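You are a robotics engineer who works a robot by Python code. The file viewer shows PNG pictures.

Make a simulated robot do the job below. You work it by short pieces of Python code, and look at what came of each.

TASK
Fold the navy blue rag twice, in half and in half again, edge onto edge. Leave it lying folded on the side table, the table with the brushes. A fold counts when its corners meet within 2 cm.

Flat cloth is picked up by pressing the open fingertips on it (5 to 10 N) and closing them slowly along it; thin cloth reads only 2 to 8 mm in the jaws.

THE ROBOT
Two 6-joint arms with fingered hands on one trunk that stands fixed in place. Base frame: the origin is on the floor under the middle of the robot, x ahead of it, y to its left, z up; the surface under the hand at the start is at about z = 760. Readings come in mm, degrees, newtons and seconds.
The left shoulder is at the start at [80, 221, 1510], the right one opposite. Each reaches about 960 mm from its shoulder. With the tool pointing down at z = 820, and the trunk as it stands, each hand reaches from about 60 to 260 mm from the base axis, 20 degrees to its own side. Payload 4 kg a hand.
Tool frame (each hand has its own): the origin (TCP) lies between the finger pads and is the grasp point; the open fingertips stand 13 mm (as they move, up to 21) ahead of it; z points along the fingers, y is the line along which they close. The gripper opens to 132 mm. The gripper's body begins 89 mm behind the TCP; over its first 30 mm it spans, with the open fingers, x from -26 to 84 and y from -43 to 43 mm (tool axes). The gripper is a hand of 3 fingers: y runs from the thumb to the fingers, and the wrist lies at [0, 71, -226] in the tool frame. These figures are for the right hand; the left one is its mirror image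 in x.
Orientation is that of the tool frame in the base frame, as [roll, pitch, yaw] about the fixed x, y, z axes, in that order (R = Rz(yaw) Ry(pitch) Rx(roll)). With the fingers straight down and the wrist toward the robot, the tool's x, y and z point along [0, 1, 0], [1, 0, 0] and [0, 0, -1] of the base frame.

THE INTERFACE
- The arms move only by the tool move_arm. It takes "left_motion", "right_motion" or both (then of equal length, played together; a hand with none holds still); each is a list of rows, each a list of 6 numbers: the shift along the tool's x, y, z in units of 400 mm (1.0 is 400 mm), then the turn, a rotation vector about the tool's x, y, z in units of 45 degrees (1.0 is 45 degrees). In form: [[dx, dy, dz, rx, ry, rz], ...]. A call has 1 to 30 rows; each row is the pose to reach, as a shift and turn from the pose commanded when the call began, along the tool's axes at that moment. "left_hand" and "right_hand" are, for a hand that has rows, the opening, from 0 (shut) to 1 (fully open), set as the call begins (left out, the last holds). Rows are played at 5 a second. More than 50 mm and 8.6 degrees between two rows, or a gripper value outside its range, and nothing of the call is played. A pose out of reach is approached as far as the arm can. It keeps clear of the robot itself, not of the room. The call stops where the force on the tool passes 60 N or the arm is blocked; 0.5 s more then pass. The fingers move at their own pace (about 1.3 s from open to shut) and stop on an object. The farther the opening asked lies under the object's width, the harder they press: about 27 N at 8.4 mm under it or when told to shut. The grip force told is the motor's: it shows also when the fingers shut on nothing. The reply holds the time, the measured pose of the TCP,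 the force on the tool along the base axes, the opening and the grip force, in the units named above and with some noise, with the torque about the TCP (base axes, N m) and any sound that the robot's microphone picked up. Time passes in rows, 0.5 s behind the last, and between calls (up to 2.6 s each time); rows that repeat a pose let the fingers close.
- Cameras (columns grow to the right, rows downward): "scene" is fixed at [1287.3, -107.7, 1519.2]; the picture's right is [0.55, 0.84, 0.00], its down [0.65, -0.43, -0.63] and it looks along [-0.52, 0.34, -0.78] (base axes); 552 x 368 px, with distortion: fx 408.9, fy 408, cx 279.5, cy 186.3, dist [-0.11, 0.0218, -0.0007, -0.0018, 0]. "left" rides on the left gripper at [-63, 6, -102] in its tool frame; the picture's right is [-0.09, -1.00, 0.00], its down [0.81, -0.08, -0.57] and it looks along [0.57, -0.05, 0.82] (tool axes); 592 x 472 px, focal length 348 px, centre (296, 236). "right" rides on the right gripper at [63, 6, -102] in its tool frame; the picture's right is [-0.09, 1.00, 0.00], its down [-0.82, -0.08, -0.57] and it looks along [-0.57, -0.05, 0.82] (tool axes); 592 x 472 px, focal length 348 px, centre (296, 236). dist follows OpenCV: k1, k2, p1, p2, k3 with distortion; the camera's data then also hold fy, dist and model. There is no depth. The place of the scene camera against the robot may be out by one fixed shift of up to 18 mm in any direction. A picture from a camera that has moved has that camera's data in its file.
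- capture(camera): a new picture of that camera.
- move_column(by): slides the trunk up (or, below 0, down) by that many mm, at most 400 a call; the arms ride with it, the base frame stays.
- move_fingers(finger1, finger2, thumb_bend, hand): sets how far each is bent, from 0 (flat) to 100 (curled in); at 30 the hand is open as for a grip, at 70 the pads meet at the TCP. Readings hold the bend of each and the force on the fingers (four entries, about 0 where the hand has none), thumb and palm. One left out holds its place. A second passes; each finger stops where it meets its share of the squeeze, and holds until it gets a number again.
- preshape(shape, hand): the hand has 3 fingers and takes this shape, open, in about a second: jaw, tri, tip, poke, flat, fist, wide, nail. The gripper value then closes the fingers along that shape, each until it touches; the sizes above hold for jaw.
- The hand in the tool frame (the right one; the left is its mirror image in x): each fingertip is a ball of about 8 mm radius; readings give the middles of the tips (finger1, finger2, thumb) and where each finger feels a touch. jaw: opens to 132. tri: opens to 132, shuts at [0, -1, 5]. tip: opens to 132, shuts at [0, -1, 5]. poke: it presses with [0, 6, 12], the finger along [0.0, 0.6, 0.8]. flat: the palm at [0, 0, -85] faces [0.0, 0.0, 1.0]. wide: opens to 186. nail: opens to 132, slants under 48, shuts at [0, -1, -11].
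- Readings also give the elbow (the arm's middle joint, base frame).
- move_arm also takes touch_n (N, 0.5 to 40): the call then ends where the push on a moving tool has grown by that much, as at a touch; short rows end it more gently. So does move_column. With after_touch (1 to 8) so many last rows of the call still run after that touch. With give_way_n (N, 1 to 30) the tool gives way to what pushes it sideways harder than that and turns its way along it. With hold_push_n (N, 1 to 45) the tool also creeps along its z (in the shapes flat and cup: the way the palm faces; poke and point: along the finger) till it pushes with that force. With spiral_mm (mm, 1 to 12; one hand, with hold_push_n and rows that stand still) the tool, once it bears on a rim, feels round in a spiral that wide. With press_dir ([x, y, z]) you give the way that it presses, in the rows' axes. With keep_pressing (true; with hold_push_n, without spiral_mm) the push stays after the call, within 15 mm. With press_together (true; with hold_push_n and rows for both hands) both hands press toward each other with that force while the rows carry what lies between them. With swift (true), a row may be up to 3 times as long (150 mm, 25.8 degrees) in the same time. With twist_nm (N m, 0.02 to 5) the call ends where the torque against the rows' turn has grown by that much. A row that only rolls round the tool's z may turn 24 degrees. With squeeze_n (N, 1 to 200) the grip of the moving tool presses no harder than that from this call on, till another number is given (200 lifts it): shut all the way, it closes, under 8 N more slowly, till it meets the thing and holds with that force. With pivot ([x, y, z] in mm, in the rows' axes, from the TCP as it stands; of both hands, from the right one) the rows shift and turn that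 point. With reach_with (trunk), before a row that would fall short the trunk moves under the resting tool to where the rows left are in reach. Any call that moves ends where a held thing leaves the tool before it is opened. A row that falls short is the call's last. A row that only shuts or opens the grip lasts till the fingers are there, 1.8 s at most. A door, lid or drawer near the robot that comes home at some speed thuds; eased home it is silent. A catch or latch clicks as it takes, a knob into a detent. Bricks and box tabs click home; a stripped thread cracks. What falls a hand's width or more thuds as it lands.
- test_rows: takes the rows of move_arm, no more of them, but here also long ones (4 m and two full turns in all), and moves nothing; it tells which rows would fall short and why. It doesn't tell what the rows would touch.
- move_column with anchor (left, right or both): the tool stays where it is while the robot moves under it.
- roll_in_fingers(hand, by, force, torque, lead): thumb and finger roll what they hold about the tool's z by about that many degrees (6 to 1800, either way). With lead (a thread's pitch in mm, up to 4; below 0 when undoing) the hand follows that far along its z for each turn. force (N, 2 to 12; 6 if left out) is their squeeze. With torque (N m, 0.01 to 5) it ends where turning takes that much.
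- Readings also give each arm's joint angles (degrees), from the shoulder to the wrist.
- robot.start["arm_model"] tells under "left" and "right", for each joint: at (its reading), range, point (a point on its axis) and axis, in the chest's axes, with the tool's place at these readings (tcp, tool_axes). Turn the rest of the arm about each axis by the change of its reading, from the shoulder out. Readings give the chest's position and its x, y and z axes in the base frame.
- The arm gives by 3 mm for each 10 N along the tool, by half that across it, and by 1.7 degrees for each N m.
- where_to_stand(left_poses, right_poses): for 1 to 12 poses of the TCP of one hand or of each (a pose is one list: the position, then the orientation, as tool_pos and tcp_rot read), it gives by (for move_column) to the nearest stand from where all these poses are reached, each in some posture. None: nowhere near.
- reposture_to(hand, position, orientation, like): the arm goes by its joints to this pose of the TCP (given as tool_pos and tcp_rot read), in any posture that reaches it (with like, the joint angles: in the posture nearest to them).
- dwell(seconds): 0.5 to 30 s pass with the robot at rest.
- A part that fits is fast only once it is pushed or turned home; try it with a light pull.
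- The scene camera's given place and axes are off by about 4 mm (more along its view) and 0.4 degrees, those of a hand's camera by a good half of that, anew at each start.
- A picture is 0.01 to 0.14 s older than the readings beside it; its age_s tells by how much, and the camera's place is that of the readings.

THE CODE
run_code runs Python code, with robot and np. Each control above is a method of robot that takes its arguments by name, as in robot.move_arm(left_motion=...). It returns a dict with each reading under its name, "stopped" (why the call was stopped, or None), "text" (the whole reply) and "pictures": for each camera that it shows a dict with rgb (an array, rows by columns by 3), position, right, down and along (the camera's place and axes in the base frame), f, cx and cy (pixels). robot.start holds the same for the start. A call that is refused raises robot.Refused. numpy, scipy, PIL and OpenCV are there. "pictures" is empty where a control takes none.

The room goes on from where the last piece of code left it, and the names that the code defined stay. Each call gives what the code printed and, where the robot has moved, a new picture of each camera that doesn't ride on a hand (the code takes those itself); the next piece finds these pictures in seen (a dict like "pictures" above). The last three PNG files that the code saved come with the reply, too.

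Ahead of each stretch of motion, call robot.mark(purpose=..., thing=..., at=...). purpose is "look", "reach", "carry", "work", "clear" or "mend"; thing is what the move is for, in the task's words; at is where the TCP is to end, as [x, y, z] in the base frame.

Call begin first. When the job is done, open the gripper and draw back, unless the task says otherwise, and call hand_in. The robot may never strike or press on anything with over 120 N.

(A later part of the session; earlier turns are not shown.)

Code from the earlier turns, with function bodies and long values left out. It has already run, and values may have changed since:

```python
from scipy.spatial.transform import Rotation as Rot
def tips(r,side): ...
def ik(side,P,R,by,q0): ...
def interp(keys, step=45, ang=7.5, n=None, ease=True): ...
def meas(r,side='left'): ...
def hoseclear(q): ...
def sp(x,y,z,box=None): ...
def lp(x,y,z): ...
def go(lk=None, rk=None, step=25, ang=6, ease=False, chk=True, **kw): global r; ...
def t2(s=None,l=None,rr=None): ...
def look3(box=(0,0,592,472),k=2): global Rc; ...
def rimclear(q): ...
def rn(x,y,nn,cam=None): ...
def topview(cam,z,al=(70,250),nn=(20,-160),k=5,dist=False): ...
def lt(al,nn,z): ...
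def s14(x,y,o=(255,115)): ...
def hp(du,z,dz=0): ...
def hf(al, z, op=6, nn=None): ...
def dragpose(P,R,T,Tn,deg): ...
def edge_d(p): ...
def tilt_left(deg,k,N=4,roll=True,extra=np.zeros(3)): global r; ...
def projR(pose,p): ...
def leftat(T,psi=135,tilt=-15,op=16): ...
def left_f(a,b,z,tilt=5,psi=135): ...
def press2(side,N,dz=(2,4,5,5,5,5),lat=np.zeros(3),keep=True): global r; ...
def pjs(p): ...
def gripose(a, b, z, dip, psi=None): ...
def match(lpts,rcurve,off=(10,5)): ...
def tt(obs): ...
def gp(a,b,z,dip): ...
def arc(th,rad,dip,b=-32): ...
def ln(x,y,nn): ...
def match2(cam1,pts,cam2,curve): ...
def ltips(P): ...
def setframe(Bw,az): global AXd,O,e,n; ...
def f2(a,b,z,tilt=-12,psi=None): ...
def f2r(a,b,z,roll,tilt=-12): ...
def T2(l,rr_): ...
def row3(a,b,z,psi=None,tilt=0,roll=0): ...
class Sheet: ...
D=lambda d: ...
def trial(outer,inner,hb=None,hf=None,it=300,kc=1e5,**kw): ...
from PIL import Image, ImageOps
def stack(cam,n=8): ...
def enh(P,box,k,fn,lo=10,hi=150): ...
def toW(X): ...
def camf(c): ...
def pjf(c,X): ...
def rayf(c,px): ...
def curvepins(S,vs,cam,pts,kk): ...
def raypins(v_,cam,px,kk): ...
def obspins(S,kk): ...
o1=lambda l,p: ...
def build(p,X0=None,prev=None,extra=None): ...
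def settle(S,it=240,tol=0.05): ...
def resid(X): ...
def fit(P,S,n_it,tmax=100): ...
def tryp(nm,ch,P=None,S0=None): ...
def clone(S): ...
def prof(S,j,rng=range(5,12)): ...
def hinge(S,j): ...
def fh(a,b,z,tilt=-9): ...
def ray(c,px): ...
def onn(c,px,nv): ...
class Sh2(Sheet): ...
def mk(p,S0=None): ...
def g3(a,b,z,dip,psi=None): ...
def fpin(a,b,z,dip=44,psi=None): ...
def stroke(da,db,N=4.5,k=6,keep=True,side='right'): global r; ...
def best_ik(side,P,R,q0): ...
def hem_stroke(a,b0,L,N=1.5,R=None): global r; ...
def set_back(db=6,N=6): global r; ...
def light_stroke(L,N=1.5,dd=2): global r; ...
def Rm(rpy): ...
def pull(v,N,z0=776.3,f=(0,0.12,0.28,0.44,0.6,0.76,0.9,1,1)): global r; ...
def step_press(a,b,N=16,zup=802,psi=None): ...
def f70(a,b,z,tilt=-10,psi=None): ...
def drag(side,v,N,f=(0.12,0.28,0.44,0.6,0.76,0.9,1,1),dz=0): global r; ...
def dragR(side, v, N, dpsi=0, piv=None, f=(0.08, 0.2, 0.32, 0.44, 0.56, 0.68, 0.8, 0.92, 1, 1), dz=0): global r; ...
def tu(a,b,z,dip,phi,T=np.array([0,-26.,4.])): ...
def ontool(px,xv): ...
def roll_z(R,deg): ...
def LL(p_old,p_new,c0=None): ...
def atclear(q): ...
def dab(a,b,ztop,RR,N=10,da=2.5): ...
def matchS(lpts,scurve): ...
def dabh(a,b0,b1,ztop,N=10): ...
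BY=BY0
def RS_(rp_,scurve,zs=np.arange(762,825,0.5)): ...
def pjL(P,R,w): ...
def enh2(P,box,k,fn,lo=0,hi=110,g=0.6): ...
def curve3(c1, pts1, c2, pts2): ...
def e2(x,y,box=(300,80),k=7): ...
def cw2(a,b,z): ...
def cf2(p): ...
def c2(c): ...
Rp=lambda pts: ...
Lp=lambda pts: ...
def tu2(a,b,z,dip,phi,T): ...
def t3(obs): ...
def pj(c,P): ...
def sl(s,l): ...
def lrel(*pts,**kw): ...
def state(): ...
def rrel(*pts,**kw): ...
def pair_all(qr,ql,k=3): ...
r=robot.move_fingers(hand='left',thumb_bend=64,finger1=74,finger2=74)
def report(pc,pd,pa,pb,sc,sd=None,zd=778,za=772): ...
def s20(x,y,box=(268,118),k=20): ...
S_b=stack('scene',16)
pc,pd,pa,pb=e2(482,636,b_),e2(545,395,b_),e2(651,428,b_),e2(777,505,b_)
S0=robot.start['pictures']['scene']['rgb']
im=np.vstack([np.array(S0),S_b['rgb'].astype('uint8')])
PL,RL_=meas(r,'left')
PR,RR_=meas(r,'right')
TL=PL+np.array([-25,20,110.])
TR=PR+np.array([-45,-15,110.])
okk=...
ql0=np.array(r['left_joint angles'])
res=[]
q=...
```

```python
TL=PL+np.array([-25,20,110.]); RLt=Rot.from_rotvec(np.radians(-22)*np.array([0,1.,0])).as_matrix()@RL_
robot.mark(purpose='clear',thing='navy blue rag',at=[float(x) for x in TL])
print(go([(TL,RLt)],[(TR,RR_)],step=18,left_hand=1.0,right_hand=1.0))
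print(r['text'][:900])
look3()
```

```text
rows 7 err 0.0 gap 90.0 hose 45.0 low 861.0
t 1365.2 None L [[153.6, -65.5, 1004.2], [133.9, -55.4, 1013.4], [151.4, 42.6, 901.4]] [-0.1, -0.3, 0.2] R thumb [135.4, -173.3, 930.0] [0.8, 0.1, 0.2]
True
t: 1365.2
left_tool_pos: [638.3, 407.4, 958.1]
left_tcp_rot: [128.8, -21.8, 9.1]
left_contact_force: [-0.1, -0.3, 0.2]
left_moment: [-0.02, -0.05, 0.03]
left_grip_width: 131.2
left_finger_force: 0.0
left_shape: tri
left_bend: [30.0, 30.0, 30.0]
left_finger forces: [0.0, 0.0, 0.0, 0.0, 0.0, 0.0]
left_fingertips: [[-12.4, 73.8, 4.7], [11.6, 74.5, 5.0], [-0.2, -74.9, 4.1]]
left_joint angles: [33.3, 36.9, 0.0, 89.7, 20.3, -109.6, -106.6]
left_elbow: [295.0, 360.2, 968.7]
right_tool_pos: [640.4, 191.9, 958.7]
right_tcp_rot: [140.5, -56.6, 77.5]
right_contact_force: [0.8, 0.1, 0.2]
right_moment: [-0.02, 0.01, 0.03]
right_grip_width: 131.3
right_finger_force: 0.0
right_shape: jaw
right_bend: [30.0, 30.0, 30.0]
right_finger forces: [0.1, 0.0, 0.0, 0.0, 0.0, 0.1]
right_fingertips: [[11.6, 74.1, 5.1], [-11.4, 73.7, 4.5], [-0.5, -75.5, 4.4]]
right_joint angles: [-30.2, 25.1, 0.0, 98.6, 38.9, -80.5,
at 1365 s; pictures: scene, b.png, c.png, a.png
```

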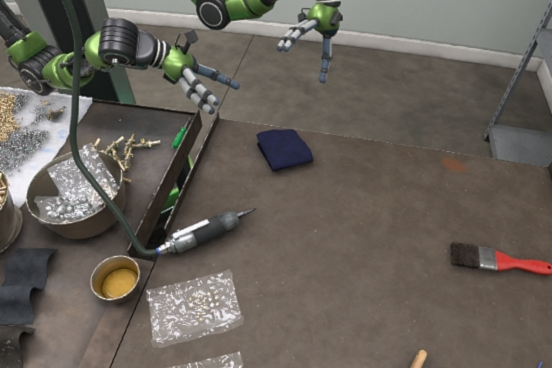

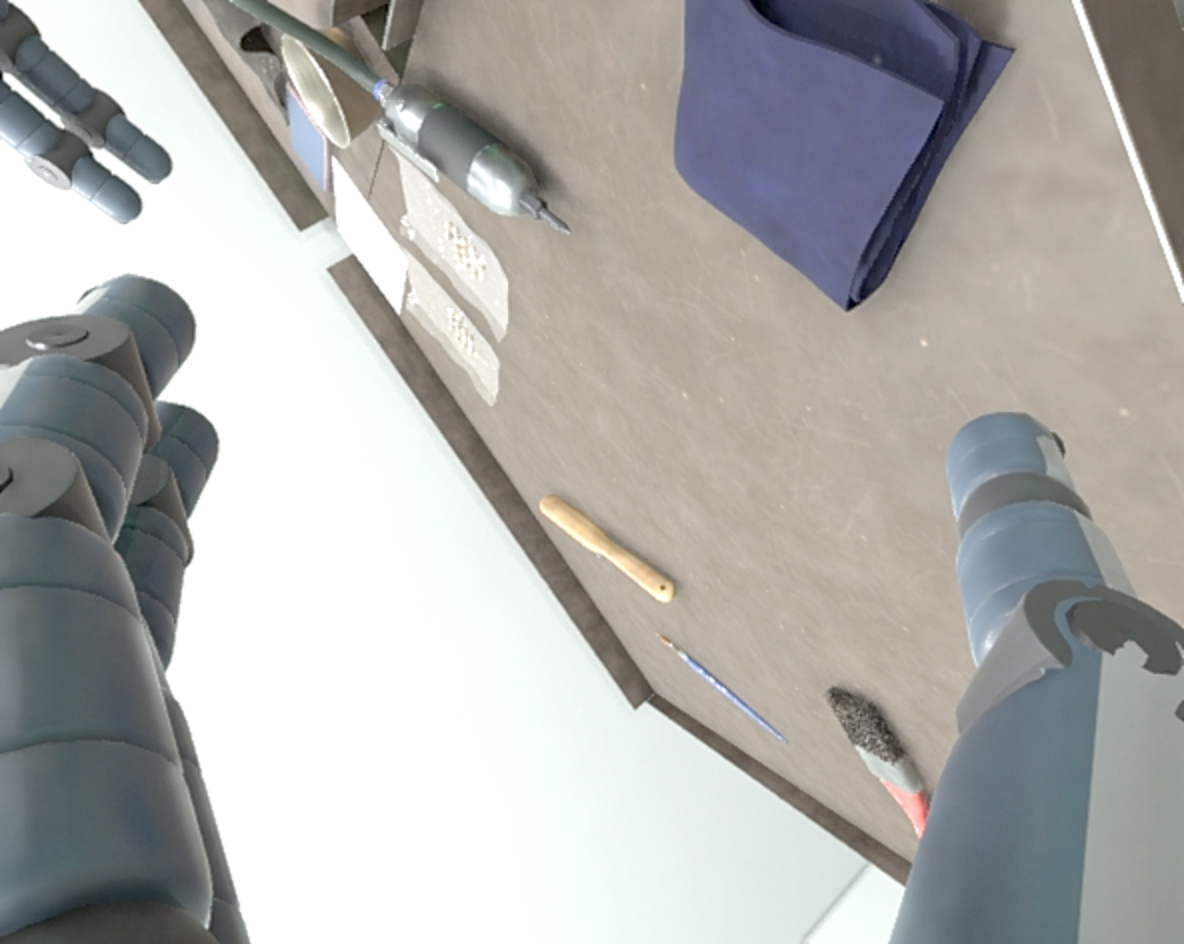

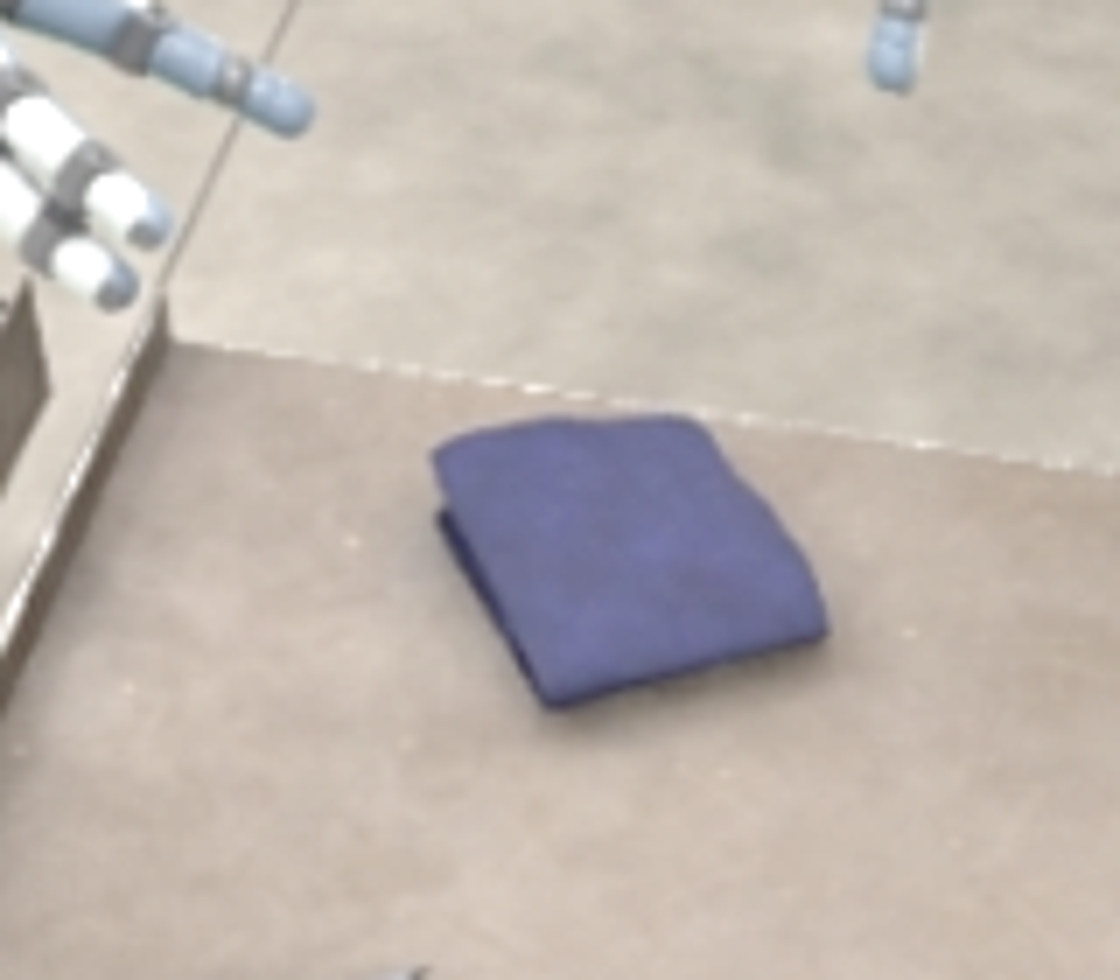

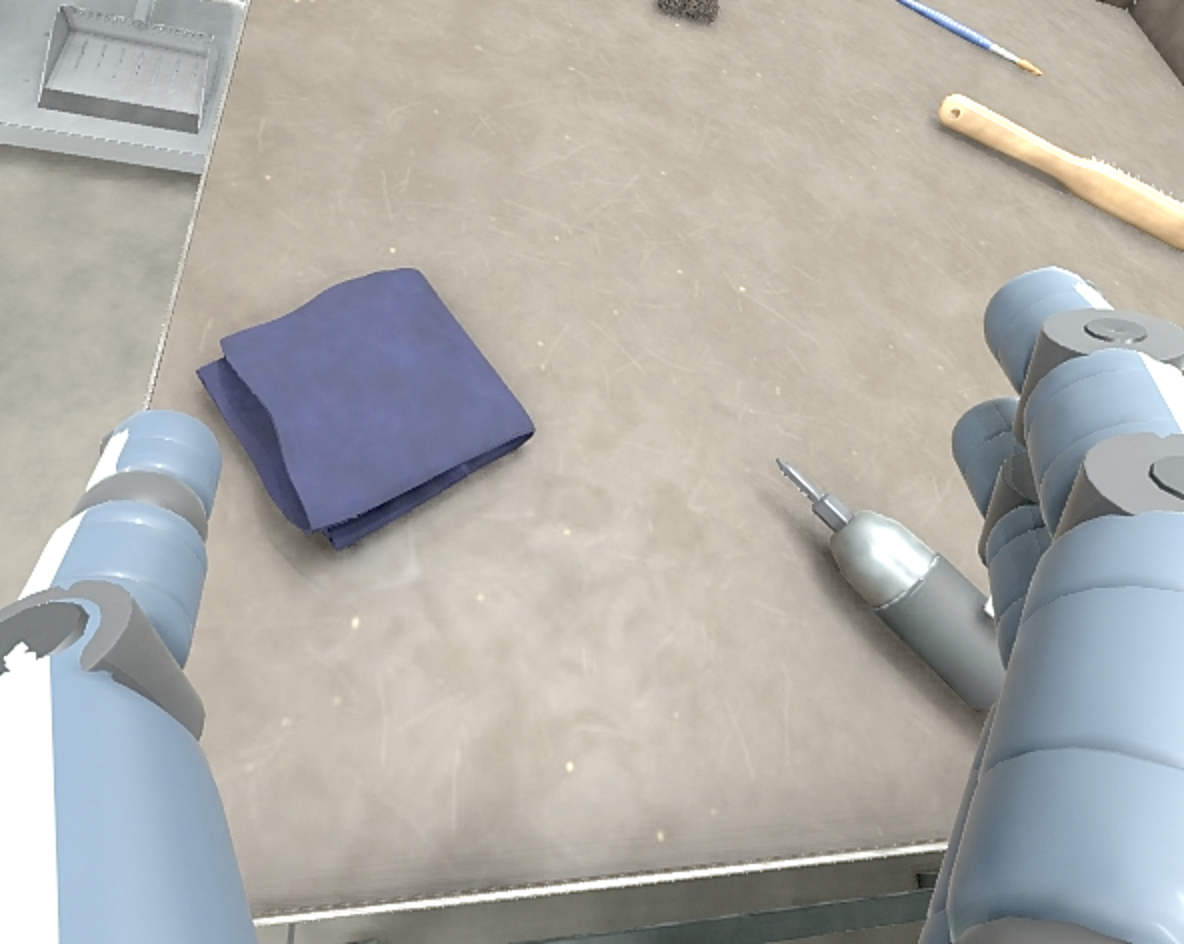

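```python
L_n=stack('left',10); enh2(L_n,(440,0,530,70),12,'a.png',hi=130)
R_n=stack('right',10); enh2(R_n,(85,120,285,290),5,'b.png',hi=130)
```

```text
at 1365 s; pictures: a.png, b.png
```

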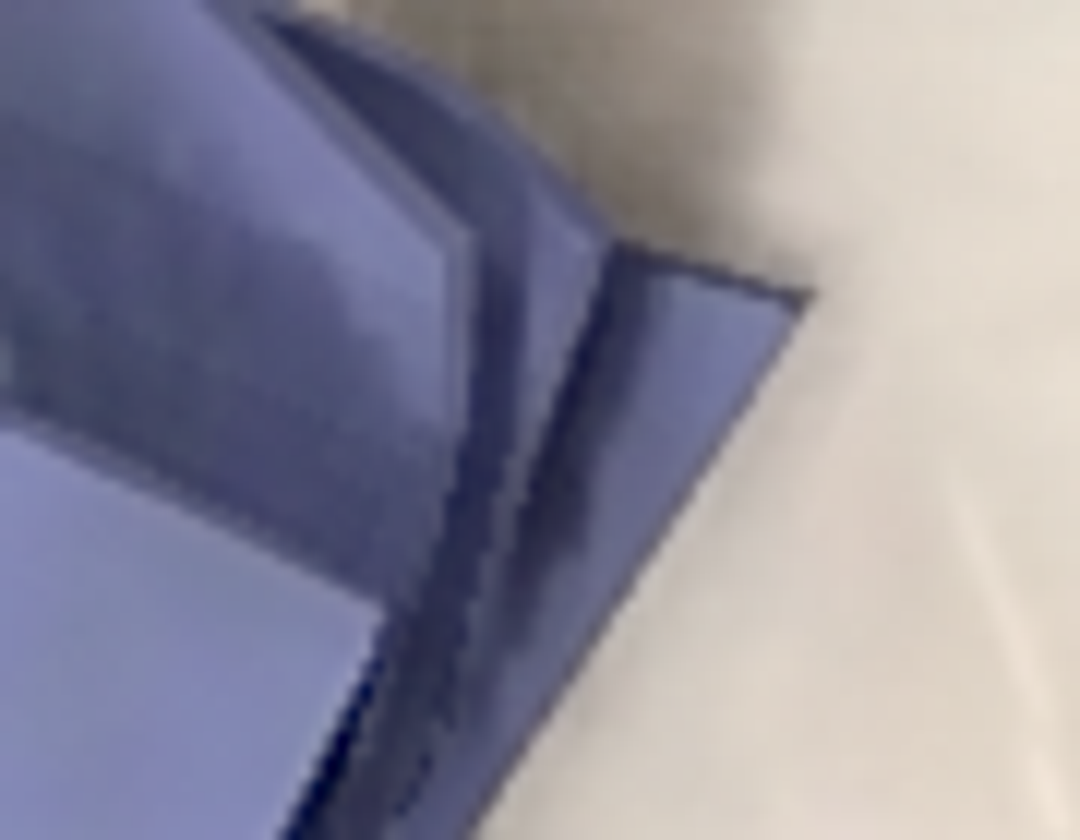

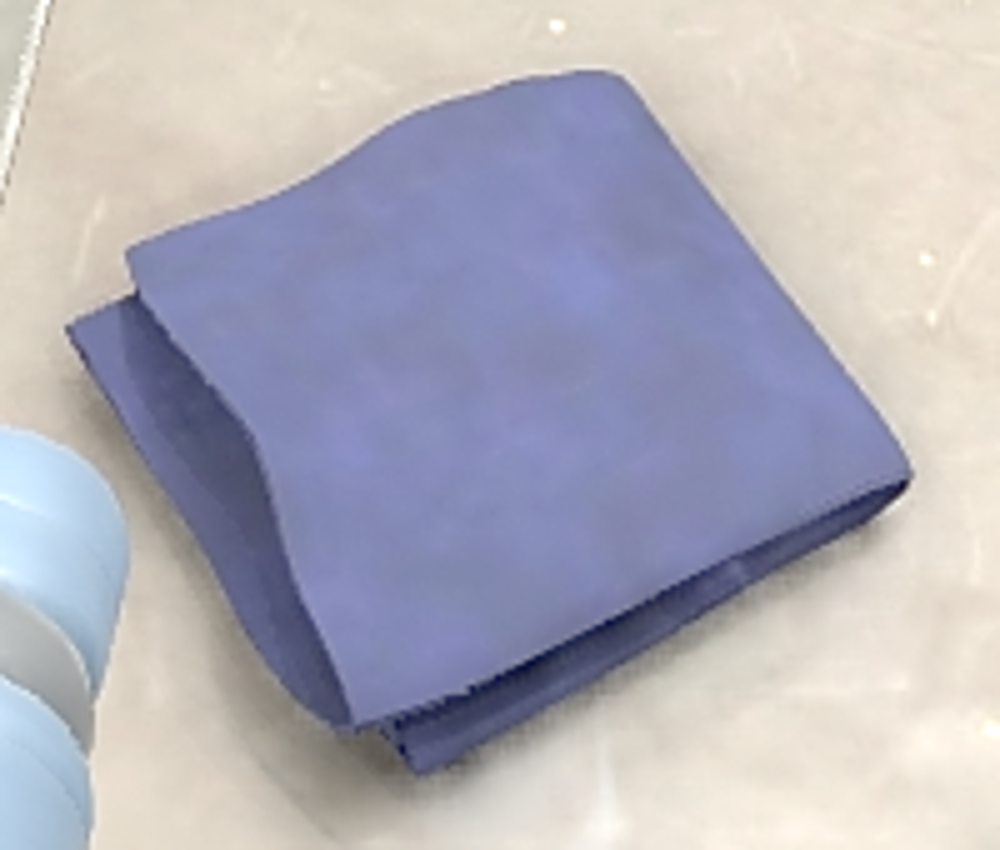

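```python
bl=(440,0); br=(85,120)
qc,qd,qa,qb=[e2(x,y,bl,12) for x,y in ((392,605),(470,235),(615,240),(815,292))]
rc_,rd_=e2(126,251,br,5),e2(65,328,br,5)
Cq=t2(l=qc,rr=rc_); Dq=t2(l=qd,rr=rd_)
P={'C':c2(Cq[0]),'D':c2(Dq[0]),'A':c2(lp(*qa,772)),'B':c2(lp(*qb,763.5))}
print({k:np.round(v,1).tolist() for k,v in P.items()},Cq[1],Dq[1])
print({a+b:(round(float(np.linalg.norm((P[a]-P[b])[:2])),1),round(float(np.linalg.norm(P[a]-P[b])),1)) for a,b in ('AB','CD','AD','BC','AC','BD')})
print('edge', round(edge_d(cw2(*P['B'])),1))
```

```text
{'C': [94.0, 93.5, 785.1], 'D': [108.5, 87.4, 780.5], 'A': [106.1, 90.9, 772.0], 'B': [103.5, 98.4, 763.5]} 0.0 0.4
{'AB': (7.9, 11.6), 'CD': (15.7, 16.4), 'AD': (4.2, 9.5), 'BC': (10.7, 24.1), 'AC': (12.4, 18.0), 'BD': (12.1, 20.9)}
edge 19.9
at 1365 s; pictures: none, as the robot has not moved
```

Request:
hand_in()

```text
Handed in.
```

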